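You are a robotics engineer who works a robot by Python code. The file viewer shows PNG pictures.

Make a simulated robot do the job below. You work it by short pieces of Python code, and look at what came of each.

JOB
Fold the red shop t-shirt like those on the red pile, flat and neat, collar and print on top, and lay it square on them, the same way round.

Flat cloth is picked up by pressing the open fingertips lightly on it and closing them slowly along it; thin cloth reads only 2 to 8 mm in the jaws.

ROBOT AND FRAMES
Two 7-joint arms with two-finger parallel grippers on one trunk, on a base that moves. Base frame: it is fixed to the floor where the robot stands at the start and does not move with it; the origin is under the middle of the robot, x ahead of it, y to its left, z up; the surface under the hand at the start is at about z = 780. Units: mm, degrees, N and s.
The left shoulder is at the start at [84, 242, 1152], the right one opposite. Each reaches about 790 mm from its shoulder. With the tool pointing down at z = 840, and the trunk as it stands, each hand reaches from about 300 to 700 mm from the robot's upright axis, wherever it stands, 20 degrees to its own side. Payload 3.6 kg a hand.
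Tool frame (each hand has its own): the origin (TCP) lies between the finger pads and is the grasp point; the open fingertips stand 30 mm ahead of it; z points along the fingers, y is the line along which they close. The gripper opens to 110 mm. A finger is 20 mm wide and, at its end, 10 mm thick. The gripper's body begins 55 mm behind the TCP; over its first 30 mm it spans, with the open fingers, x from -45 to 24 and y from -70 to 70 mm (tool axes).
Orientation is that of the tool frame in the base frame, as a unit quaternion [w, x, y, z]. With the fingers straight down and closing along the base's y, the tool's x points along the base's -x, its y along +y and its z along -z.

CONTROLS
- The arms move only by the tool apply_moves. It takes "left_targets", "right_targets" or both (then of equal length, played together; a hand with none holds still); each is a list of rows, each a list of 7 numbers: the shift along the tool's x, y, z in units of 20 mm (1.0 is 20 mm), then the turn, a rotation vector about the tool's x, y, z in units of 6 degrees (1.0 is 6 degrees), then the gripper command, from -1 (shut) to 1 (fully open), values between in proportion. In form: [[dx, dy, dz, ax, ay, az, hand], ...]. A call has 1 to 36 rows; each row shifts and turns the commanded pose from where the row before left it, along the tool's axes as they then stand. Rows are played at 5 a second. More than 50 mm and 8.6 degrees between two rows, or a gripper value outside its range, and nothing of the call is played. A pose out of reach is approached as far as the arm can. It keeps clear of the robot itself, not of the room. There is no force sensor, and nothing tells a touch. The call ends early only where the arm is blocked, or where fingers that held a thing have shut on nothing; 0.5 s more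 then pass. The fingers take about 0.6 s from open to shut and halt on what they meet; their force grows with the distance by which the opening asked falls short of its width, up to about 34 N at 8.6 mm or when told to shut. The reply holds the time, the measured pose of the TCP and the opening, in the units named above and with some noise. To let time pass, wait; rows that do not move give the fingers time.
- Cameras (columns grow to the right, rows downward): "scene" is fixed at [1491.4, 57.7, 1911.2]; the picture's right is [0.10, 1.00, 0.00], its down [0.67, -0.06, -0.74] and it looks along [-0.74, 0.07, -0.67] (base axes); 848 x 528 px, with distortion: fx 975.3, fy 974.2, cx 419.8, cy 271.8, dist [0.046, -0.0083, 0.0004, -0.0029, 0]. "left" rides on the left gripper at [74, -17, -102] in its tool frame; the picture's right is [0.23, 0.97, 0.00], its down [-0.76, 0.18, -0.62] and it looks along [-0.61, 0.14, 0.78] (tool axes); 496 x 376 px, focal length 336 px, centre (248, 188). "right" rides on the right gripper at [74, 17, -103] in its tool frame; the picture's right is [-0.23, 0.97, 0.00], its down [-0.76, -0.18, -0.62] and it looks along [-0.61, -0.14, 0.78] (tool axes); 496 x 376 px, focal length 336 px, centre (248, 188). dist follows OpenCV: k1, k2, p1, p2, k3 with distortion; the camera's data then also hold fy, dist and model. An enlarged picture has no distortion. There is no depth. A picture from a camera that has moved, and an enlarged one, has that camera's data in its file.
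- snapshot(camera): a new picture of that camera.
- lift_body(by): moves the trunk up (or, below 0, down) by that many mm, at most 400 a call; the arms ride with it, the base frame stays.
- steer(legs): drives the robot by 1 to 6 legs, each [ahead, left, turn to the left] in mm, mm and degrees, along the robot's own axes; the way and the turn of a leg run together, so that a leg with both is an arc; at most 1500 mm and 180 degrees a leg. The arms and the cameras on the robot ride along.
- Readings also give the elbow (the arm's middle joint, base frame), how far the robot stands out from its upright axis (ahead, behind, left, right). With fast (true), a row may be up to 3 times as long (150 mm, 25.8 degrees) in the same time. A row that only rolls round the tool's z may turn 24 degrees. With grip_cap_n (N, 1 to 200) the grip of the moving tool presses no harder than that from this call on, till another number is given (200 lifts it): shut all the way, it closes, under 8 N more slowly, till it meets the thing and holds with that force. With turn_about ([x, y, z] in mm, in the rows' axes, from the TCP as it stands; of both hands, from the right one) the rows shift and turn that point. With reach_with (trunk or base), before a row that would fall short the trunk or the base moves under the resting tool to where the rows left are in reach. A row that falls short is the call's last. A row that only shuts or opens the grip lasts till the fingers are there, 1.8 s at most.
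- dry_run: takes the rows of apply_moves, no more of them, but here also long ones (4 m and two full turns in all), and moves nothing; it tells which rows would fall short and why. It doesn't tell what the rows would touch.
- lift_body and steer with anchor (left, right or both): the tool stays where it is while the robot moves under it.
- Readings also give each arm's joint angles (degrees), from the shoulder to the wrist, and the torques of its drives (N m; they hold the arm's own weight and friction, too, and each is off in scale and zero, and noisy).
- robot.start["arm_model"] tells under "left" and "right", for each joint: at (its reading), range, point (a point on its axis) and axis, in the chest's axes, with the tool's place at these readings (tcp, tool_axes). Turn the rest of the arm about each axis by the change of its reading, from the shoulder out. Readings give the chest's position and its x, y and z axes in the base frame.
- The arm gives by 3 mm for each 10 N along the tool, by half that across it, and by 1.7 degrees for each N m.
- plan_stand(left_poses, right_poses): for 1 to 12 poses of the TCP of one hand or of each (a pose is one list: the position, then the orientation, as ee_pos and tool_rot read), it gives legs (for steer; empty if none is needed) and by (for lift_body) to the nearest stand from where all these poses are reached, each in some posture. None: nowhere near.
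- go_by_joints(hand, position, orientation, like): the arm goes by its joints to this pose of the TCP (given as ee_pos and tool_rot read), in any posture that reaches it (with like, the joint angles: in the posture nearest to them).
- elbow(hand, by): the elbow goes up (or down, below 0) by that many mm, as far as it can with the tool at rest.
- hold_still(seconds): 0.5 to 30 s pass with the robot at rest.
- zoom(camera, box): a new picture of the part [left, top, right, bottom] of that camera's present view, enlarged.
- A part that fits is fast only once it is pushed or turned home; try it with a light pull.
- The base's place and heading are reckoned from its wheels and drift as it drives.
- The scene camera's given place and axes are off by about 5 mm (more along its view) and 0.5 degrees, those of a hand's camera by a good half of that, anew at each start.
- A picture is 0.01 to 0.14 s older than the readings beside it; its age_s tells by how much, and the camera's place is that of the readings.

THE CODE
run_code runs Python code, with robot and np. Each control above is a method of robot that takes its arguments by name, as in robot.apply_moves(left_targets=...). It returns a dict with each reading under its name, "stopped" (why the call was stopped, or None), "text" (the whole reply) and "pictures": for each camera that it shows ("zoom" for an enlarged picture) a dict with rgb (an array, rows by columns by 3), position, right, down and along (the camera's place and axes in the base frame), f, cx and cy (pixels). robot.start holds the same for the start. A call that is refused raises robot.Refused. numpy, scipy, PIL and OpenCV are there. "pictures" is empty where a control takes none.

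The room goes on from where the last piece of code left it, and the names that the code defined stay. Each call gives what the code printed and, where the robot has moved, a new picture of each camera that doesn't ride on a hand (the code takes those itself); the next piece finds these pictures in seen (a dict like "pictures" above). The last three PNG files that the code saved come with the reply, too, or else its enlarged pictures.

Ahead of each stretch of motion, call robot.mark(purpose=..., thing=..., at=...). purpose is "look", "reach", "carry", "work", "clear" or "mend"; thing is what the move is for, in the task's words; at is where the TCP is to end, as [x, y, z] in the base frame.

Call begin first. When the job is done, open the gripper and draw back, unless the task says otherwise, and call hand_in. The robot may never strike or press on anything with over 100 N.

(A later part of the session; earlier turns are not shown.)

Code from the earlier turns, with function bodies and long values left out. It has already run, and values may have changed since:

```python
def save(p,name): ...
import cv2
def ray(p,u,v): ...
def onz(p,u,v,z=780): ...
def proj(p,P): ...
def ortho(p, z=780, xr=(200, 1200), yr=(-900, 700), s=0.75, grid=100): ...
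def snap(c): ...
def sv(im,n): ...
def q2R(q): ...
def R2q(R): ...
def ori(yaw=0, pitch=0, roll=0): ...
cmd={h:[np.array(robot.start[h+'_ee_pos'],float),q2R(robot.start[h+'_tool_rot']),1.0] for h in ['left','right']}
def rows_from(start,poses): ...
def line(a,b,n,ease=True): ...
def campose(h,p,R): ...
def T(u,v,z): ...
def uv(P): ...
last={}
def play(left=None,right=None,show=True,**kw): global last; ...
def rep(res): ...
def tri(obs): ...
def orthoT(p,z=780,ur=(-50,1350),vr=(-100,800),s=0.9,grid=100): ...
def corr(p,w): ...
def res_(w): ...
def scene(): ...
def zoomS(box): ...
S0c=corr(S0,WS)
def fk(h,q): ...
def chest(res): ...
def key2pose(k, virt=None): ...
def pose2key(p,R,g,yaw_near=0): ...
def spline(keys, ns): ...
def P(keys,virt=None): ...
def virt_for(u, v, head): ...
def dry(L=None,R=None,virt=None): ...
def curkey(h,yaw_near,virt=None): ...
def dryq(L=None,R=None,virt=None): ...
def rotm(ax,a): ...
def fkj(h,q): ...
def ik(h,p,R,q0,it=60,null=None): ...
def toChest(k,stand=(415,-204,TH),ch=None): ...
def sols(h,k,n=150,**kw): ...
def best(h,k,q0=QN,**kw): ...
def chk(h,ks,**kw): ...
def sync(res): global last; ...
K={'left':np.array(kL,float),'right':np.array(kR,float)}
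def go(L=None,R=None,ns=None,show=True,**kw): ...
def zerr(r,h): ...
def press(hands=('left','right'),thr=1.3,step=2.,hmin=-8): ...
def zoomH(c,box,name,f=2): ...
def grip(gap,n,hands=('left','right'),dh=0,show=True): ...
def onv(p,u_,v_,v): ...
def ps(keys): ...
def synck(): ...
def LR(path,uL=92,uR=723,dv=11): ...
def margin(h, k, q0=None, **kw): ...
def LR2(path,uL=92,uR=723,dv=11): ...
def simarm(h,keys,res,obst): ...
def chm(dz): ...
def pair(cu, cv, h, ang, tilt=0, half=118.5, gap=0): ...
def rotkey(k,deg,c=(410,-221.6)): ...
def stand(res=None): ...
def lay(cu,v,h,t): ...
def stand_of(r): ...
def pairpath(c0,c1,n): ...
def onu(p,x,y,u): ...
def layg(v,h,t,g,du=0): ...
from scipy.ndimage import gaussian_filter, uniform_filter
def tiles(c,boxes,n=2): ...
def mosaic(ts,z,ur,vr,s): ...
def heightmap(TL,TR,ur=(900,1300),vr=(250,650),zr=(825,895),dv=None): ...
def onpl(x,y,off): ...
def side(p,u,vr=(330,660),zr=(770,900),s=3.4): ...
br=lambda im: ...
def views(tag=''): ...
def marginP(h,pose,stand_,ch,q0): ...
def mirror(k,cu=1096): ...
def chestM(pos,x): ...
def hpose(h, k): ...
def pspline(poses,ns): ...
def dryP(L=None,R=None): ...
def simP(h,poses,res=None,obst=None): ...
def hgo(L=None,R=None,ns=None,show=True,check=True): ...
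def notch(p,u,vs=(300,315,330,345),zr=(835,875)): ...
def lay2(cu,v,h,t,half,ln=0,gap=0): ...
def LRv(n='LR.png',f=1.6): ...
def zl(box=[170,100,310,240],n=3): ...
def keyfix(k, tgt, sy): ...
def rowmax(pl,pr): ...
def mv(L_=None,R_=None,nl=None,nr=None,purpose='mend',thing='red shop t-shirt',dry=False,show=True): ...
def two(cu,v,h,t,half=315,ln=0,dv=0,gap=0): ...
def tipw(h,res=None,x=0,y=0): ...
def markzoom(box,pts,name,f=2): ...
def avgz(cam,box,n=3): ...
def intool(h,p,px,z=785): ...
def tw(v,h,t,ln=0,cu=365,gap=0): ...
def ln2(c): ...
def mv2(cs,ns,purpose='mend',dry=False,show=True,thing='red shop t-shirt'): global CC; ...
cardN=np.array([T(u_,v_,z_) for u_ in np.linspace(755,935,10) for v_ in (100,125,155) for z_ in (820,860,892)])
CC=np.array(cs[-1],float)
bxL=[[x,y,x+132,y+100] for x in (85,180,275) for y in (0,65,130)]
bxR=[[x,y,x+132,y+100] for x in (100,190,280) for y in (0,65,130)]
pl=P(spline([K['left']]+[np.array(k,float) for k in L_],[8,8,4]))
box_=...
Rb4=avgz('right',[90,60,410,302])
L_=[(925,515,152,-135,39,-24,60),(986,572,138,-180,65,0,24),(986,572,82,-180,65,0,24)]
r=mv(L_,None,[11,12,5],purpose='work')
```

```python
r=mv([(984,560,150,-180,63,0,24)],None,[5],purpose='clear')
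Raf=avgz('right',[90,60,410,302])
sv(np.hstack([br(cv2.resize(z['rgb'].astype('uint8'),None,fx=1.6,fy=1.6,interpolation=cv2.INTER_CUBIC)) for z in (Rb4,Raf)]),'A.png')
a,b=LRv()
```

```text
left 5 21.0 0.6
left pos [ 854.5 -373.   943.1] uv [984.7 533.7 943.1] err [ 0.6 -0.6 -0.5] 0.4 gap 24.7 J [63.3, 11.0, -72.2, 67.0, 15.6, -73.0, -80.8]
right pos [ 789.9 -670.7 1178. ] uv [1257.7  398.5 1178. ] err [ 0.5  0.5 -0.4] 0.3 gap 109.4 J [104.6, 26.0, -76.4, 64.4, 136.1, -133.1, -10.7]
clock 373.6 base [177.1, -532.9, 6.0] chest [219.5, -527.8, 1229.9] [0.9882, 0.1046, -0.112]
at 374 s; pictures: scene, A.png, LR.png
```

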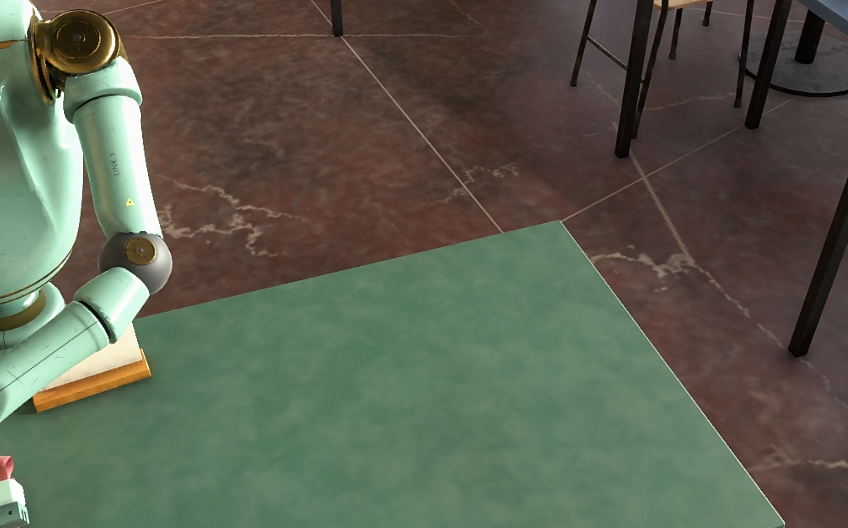

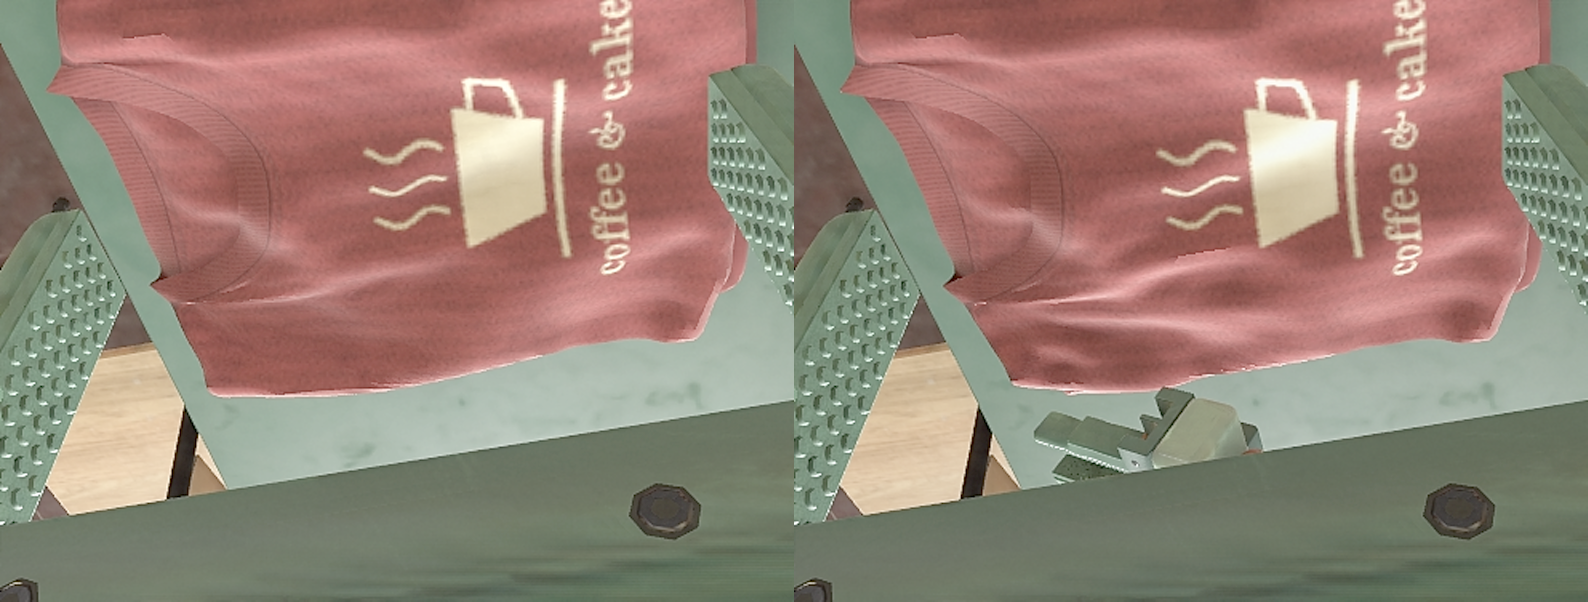

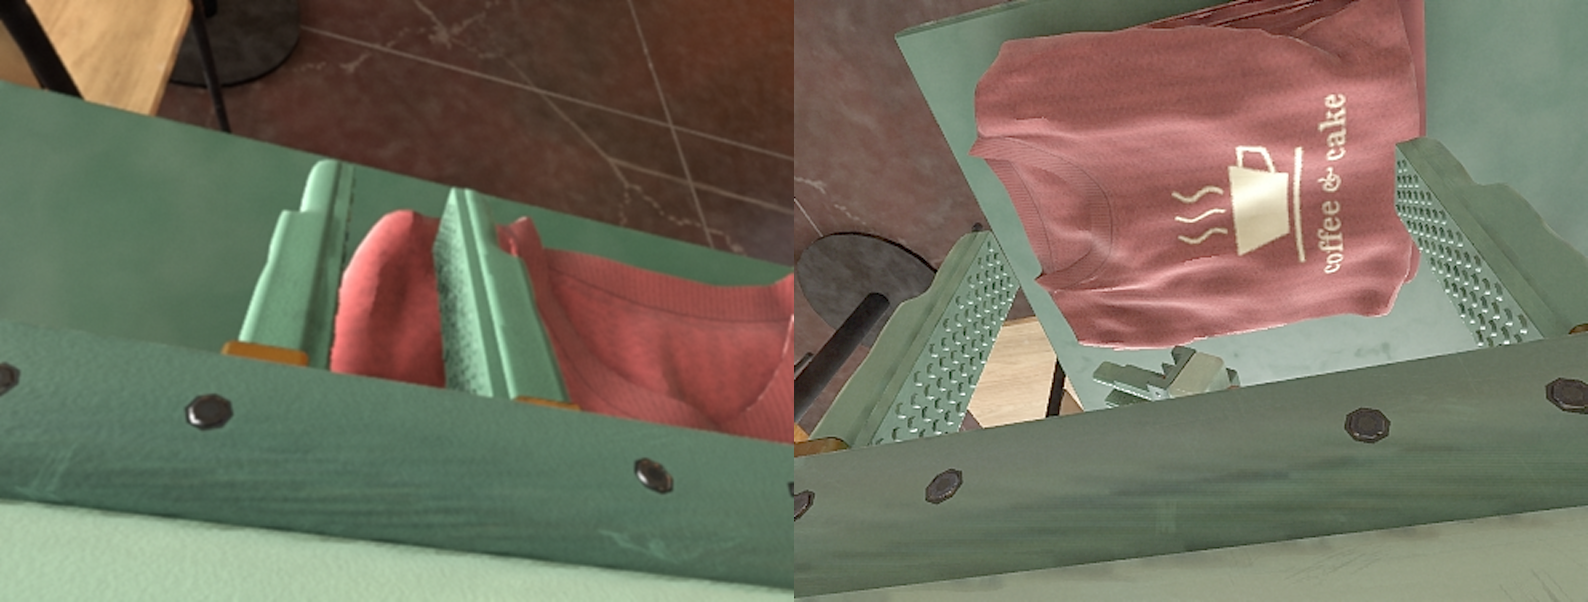

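```python
r=mv([(980,505,132,-180,65,0,8),(980,500,82,-180,65,0,8)],None,[4,5],purpose='work')
print(zerr(r,'left'))
r=mv([(980,498,150,-180,63,0,12),(955,440,290,-135,30,0,70),(948,400,365,-90,4,0,110)],None,[4,9,10],purpose='clear')
a,b=LRv()
sv(np.hstack([orthoT(a,z=858,ur=(900,1320),vr=(220,680),s=1.8,grid=50),br(orthoT(b,z=858,ur=(900,1320),vr=(220,680),s=1.8,grid=50))]),'O.png')
TL=tiles('left',bxL); TR=tiles('right',bxR)
zs_,(sc,sh,C)=heightmap(TL,TR,zr=(830,915),dv=4)
Cs=np.array([gaussian_filter(c,3) for c in C]); Z2=zs_[Cs.argmax(0)]; Q2=Cs.max(0); print(sc,sh)
for v_ in range(620,260,-20):
    print(v_,' '.join(('%3d'%Z2[int((650-v_)*1.2),int((u_-900)*1.2)] if Q2[int((650-v_)*1.2),int((u_-900)*1.2)]>.3 else '  .') for u_ in range(940,1280,20)))
print('   ',' '.join('%3d'%(u_%1000) for u_ in range(940,1280,20)))
Zc=cv2.applyColorMap(np.clip((Z2-835)*4,0,255).astype('uint8'),cv2.COLORMAP_JET)[...,::-1].copy(); Zc[Q2<.3]=0
sv(cv2.resize(Zc,None,fx=1.6,fy=1.6),'Z.png')
```

```text
left 9 21.8 0.8
left pos [ 794.7 -384.1  874.2] uv [980.9 473.  874.2] err [ 0.4 -0.8 -0.5] 0.4 gap 7.4 J [53.5, 13.3, -76.5, 73.2, 4.1, -76.0, -69.0]
right pos [ 789.6 -670.6 1178.2] uv [1257.5  398.3 1178.2] err [ 0.2  0.6 -0.2] 0.3 gap 109.4 J [104.4, 26.0, -76.4, 64.4, 135.9, -133.0, -10.8]
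clock 375.9 base [177.1, -532.9, 6.0] chest [218.6, -527.7, 1231.3] [0.9883, 0.1046, -0.1108]
-0.47854785222091323
left 23 23.2 9.2
left hand would fall short: row 15, 16, 17, 18, 19, 20, 21, 22, 23 (row 15: joint 2, 6 at its end; short by 11.0 mm and 6.0 degrees; another posture of the arm reaches the last pose)
0.045363642 4
620   .   .   .   .   . 831   . 843   .   .   .   .   .   .   .   .   .
600   .   .   .   .   .   . 863   .   .   .   .   .   .   .   .   .   .
580   .   .   .   .   .   . 855   .   .   .   .   .   .   .   .   .   .
560   .   . 855   .   . 877   .   .   .   .   .   .   .   .   .   .   .
540   . 843 892 857   . 880   .   .   .   .   .   .   .   .   .   .   .
520   . 870   . 883   .   .   .   .   .   .   .   .   .   .   .   .   .
500   .   .   .   .   .   .   .   .   .   .   .   .   .   .   .   .   .
480   .   .   .   .   .   .   .   .   .   .   .   .   .   .   .   .   .
460   .   .   .   .   .   .   .   .   .   .   .   .   .   .   .   .   .
440   .   .   .   .   .   .   .   .   .   .   .   .   .   .   .   .   .
420   .   .   .   .   .   .   .   .   .   .   .   .   .   .   .   .   .
400   .   .   .   .   .   .   .   .   .   .   .   .   .   .   .   .   .
380   .   .   .   .   .   .   .   .   .   .   .   .   .   .   .   .   .
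360   .   .   .   .   .   .   .   .   .   .   .   .   .   .   .   .   .
340   .   .   .   .   .   .   .   .   .   .   .   .   .   .   .   .   .
320   .   .   .   .   .   .   .   .   .   .   .   .   .   .   .   .   .
300   .   .   .   .   .   .   .   .   .   .   .   .   .   .   .   .   .
280   .   .   .   .   .   .   .   .   .   .   .   .   .   .   .   .   .
    940 960 980   0  20  40  60  80 100 120 140 160 180 200 220 240 260
at 376 s; pictures: scene, LR.png, O.png, Z.png
```

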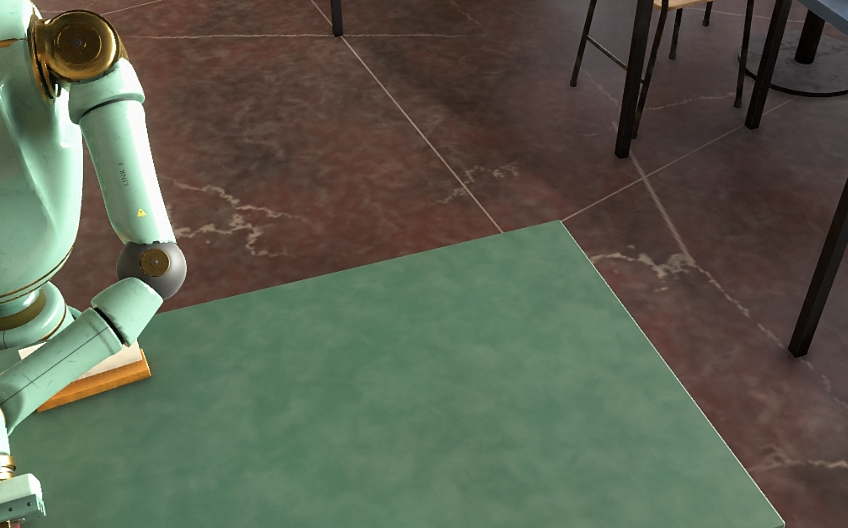

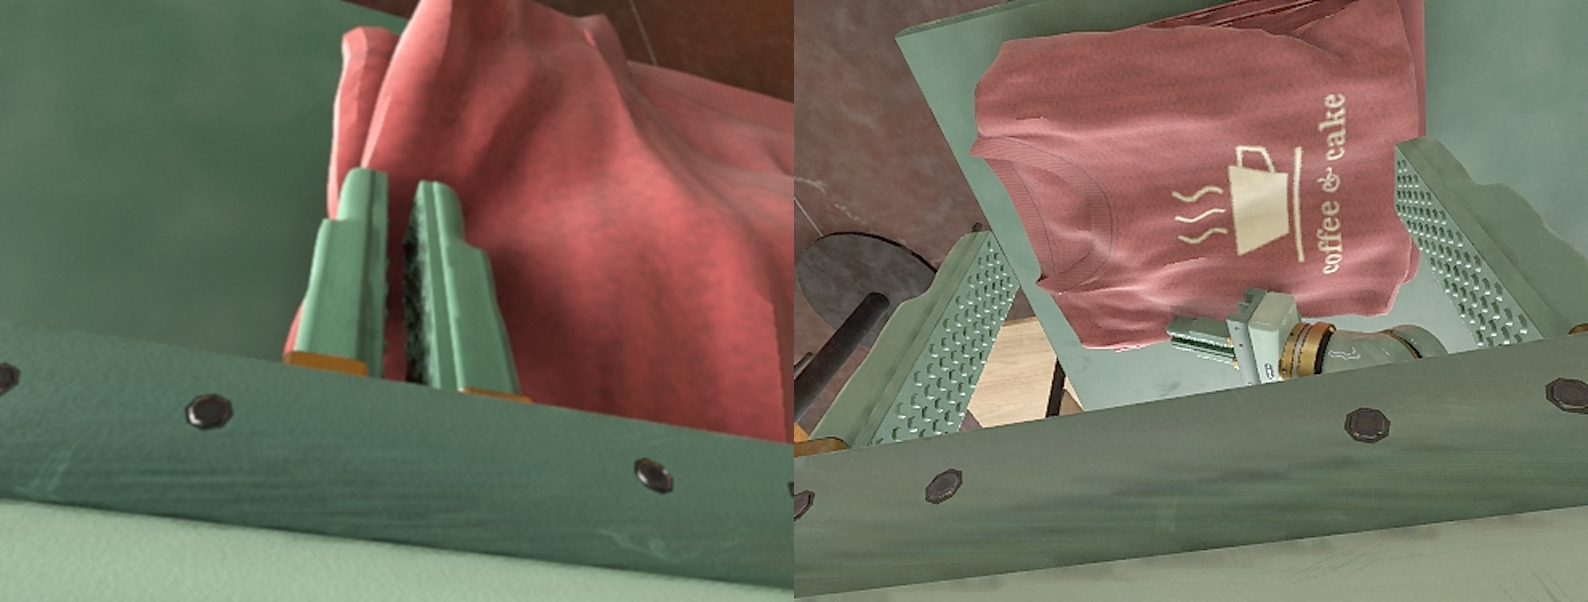

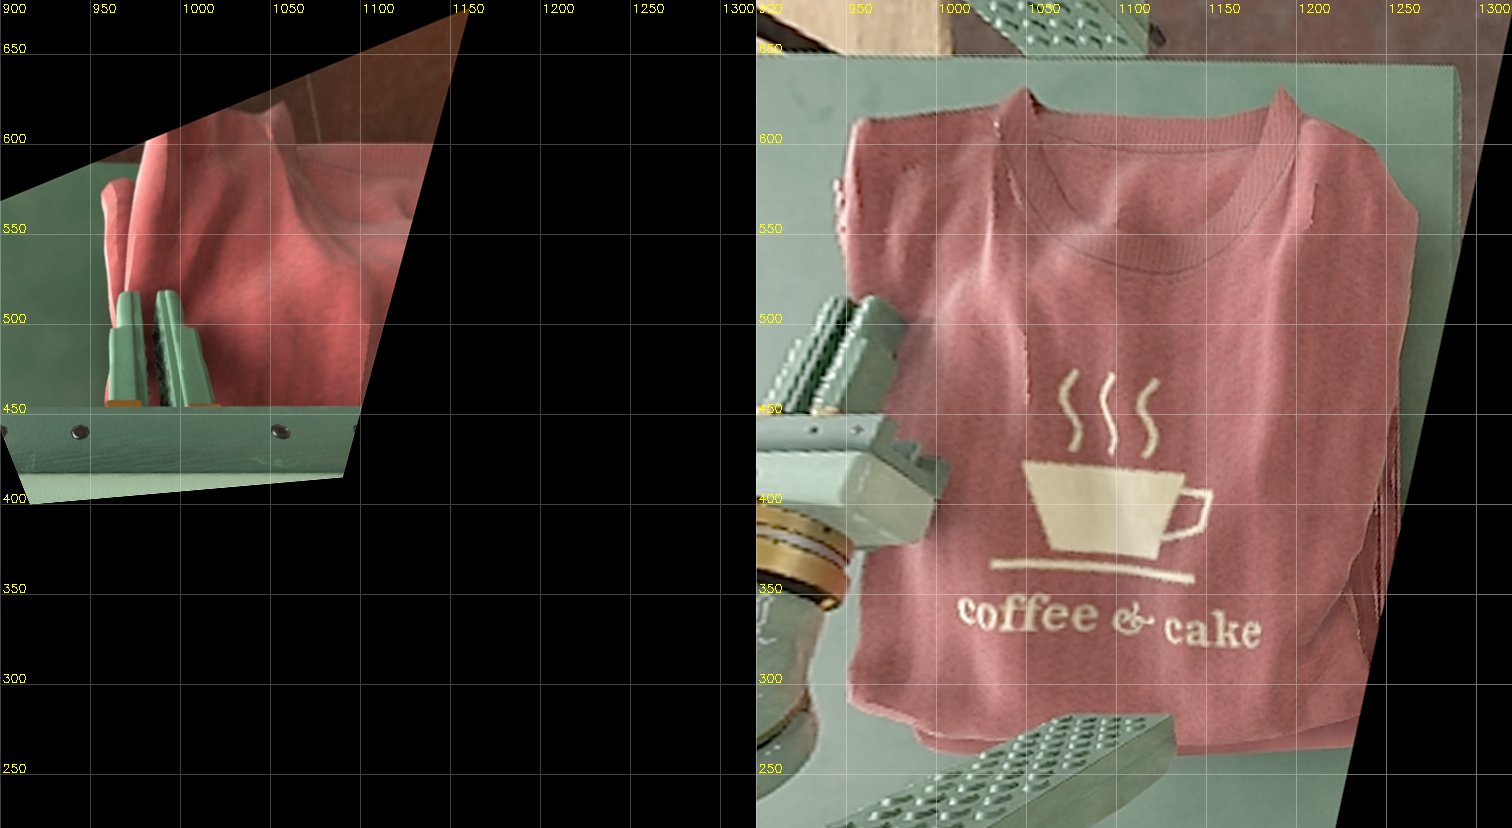

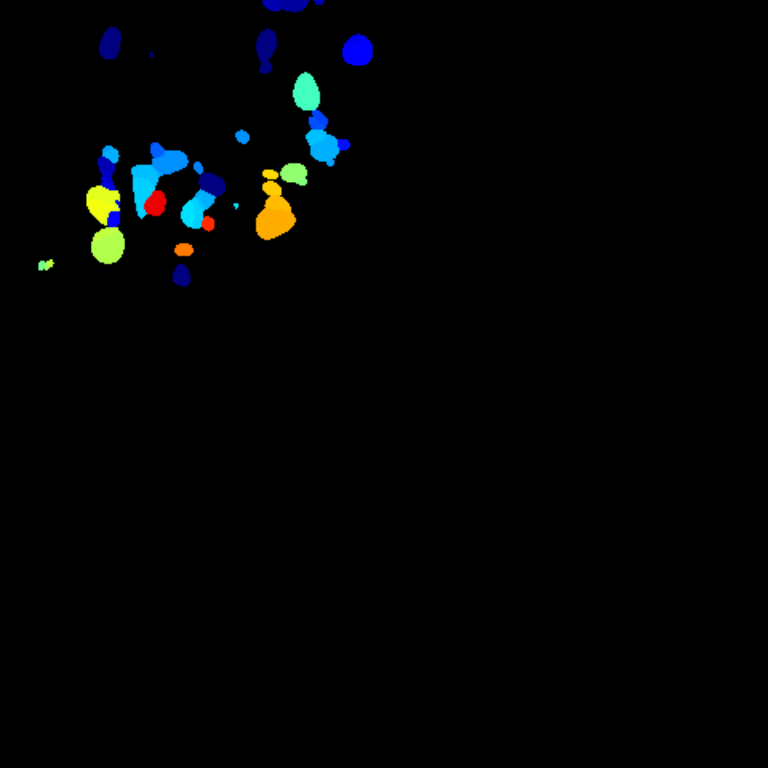

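```python
opts=[([(980,498,150,-180,63,0,12),(935,480,200,-140,42,-22,55),(915,435,280,-100,16,-20,95),(948,400,365,-90,4,0,110)],[4,9,9,7]),
      ([(980,498,150,-178,62,-4,12),(930,470,210,-135,40,-26,55),(910,430,280,-95,14,-24,95),(948,400,365,-90,4,0,110)],[4,10,9,7])]
for L_,ns in opts:
    pl=P(spline([K['left']]+[np.array(k,float) for k in L_],ns)); rowmax(pl,None); t_=dryP(pl,None); print(t_)
    rr=np.array(rows_from(cmd['left'],pl))
    if 'every row' in t_ and np.linalg.norm(rr[:,3:6],axis=1).max()*6<8.5:
        r=mv(L_,None,ns,purpose='clear'); break
```

```text
left 29 19.7 8.8
every row is in reach
left 30 19.7 8.3
every row is in reach
left 30 19.7 8.3
left pos [ 714.8 -370.1 1174. ] uv [ 947.8  398.9 1174. ] err [ 0.9  0.4 -0.9] 0.4 gap 107.5 J [104.9, 19.1, -78.0, 74.0, 138.7, -131.9, 21.7]
right pos [ 789.8 -670.5 1178. ] uv [1257.5  398.5 1178. ] err [ 0.4  0.7 -0.4] 0.3 gap 109.4 J [104.4, 26.0, -76.4, 64.4, 135.9, -133.0, -10.8]
clock 382.2 base [177.1, -532.9, 6.0] chest [218.9, -527.7, 1231.2] [0.9883, 0.1046, -0.111]
at 382 s; pictures: scene
```

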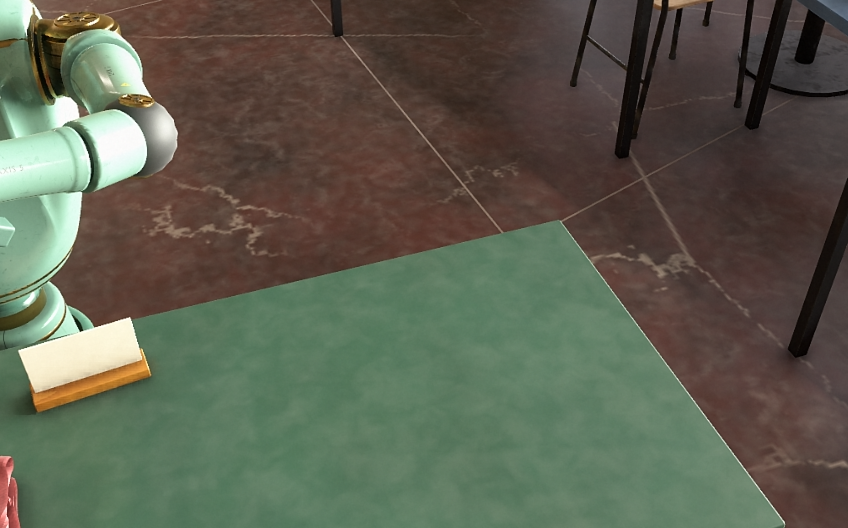

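```python
a,b=LRv()
sv(np.hstack([orthoT(a,z=858,ur=(900,1320),vr=(220,680),s=1.8,grid=50),br(orthoT(b,z=858,ur=(900,1320),vr=(220,680),s=1.8,grid=50))]),'O.png')
TL=tiles('left',bxL); TR=tiles('right',bxR)
zs_,(sc,sh,C)=heightmap(TL,TR,zr=(830,915),dv=4)
Cs=np.array([gaussian_filter(c,3) for c in C]); Z2=zs_[Cs.argmax(0)]; Q2=Cs.max(0); print(sc,sh)
for v_ in range(620,260,-20):
    print(v_,' '.join(('%3d'%Z2[int((650-v_)*1.2),int((u_-900)*1.2)] if Q2[int((650-v_)*1.2),int((u_-900)*1.2)]>.3 else '  .') for u_ in range(940,1280,20)))
print('   ',' '.join('%3d'%(u_%1000) for u_ in range(940,1280,20)))
Zc=cv2.applyColorMap(np.clip((Z2-835)*4,0,255).astype('uint8'),cv2.COLORMAP_JET)[...,::-1].copy(); Zc[Q2<.3]=0
sv(cv2.resize(Zc,None,fx=1.6,fy=1.6),'Z.png')
s=scene(); print('card region change',np.abs(np.asarray(s['rgb'],float)[325:410,20:150]-np.asarray(S0c['rgb'],float)[325:410,20:150]).mean())
```

```text
0.4141042 4
620 845 838 894 857 867 860   . 836 830 855 859 859 858 857 852   .   .
600   . 881 885 869 876 863 855 840 830   . 884 861 859 861 895   . 850
580 866 879 882 883 839 868 854   . 854 914 842 858 839 863 862 890 886
560 863 837 851 877 871 871 865 858 863 857 856 859 865 865 888 860 838
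540 865 878 879 879 872 874 843   .   . 896   . 864 844 869 834   . 843
520 867 841 900 873 846 847 889 879 875 841   . 866 846 873 900 866 846
500 867 842 872 871 834 880 884 882 879 875 869 846 873 876   .   . 847
480 864 830 872 873 880 879 884 879 876 901 868 869 873 877 851   . 850
460 859 871 873 876 881 878 882 873 852 870 866 868 873 877 864 849 865
440 857 871 875 830 882 877 880 853 870 870 866 869 874 905 836 898   .
420 856 869 894 832 883 879 878 868 867 870 868 871 878 909 868 855   .
400 856 868 869 879 881 880 875 870 862 869 869 875 878 910 831 871 846
380   . 866 868   . 877 877 868 866 863 868 870 877 876 901 871   .   .
360   . 865 883 912 873 874 867 871 868 867 874 876 874 875 873   .   .
340   .   . 862 911 868 871 860 889 856   . 871 870 872 875   . 893   .
320   .   . 862 864 866 905 869 903 857 912 868 868 870 899 864   .   .
300   .   . 893 830 864 868 855   . 856 858 863 865 870 901 861   .   .
280   .   . 868 867   . 902   .   .   . 832 873   . 832 830 851   .   .
    940 960 980   0  20  40  60  80 100 120 140 160 180 200 220 240 260
card region change 12.78371040723982
at 382 s; pictures: LR.png, O.png, Z.png
```

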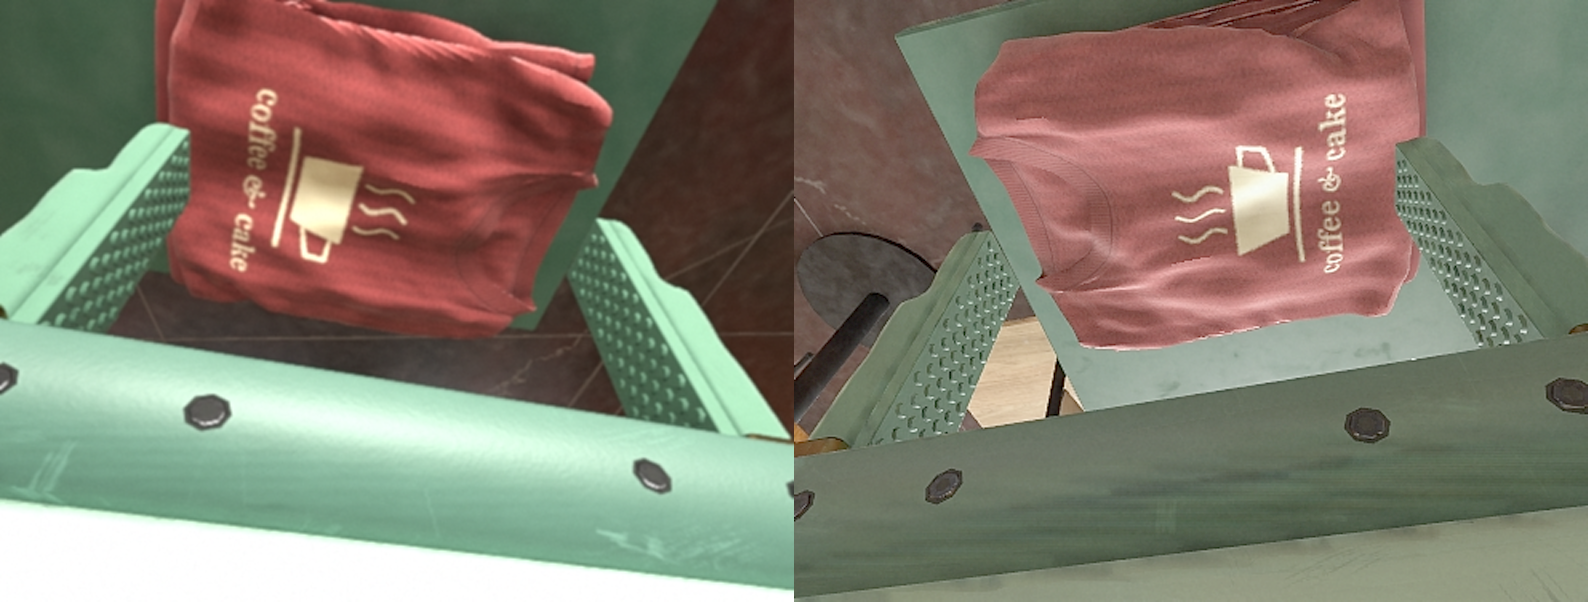

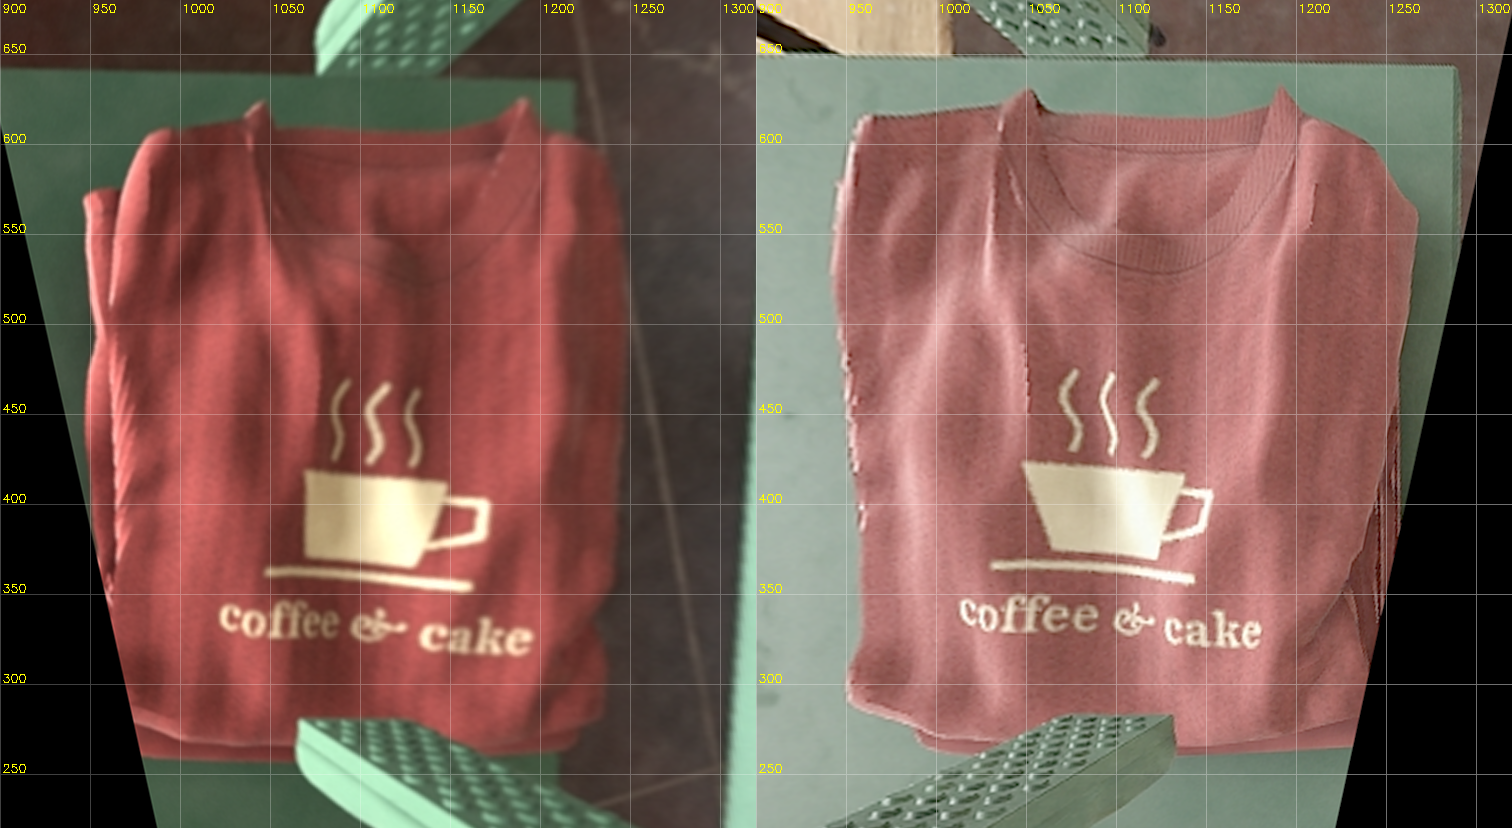

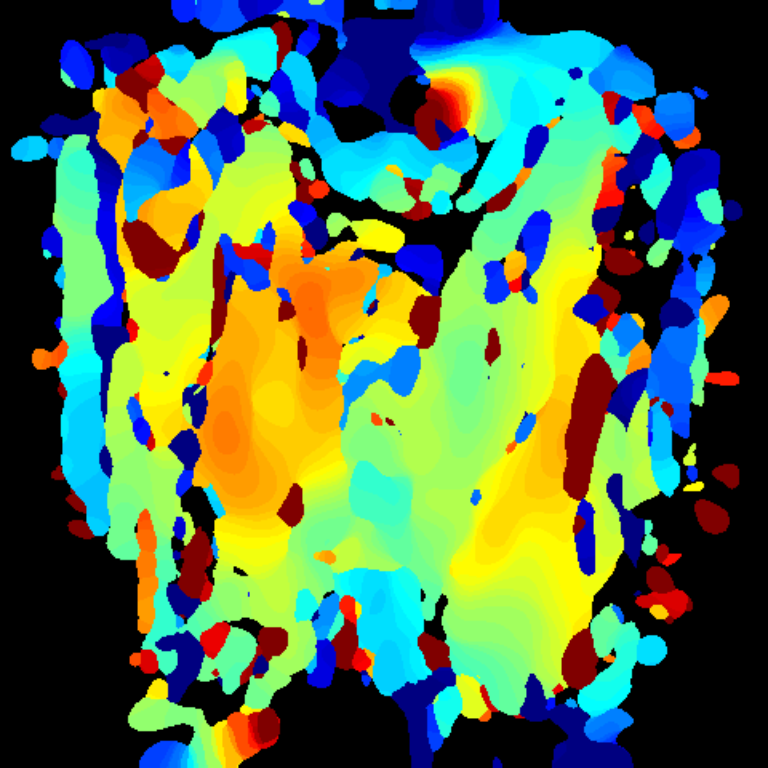

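```python
A_=np.asarray(S0c['rgb'])[305:425,0:170]; B_=np.asarray(s['rgb'])[305:425,0:170]
sv(cv2.resize(np.hstack([A_,B_]).astype('uint8'),None,fx=4,fy=4,interpolation=cv2.INTER_CUBIC),'A.png')
print(cv2.phaseCorrelate(A_[10:110,18:155,0].astype('float32'),B_[10:110,18:155,0].astype('float32')))
print(last['left_finger_gap'],last['right_finger_gap'])
```

```text
((-0.045227269829482, -0.09521712648378866), 0.546657956706153)
107.5 109.4
at 382 s; pictures: A.png
```

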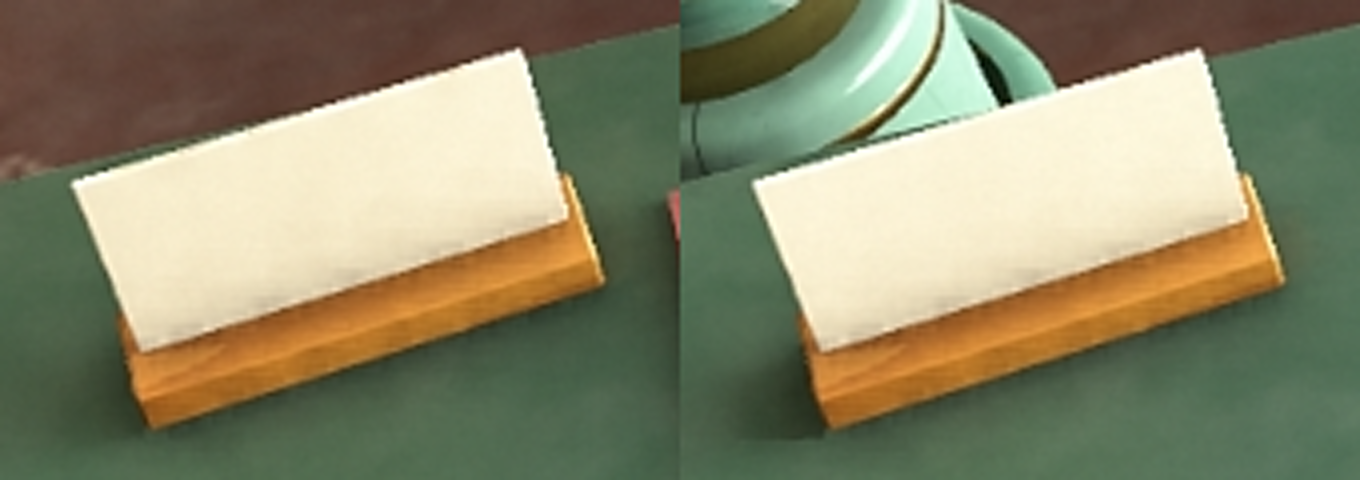

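Request:
hand_in()

```text
Handed in.
```

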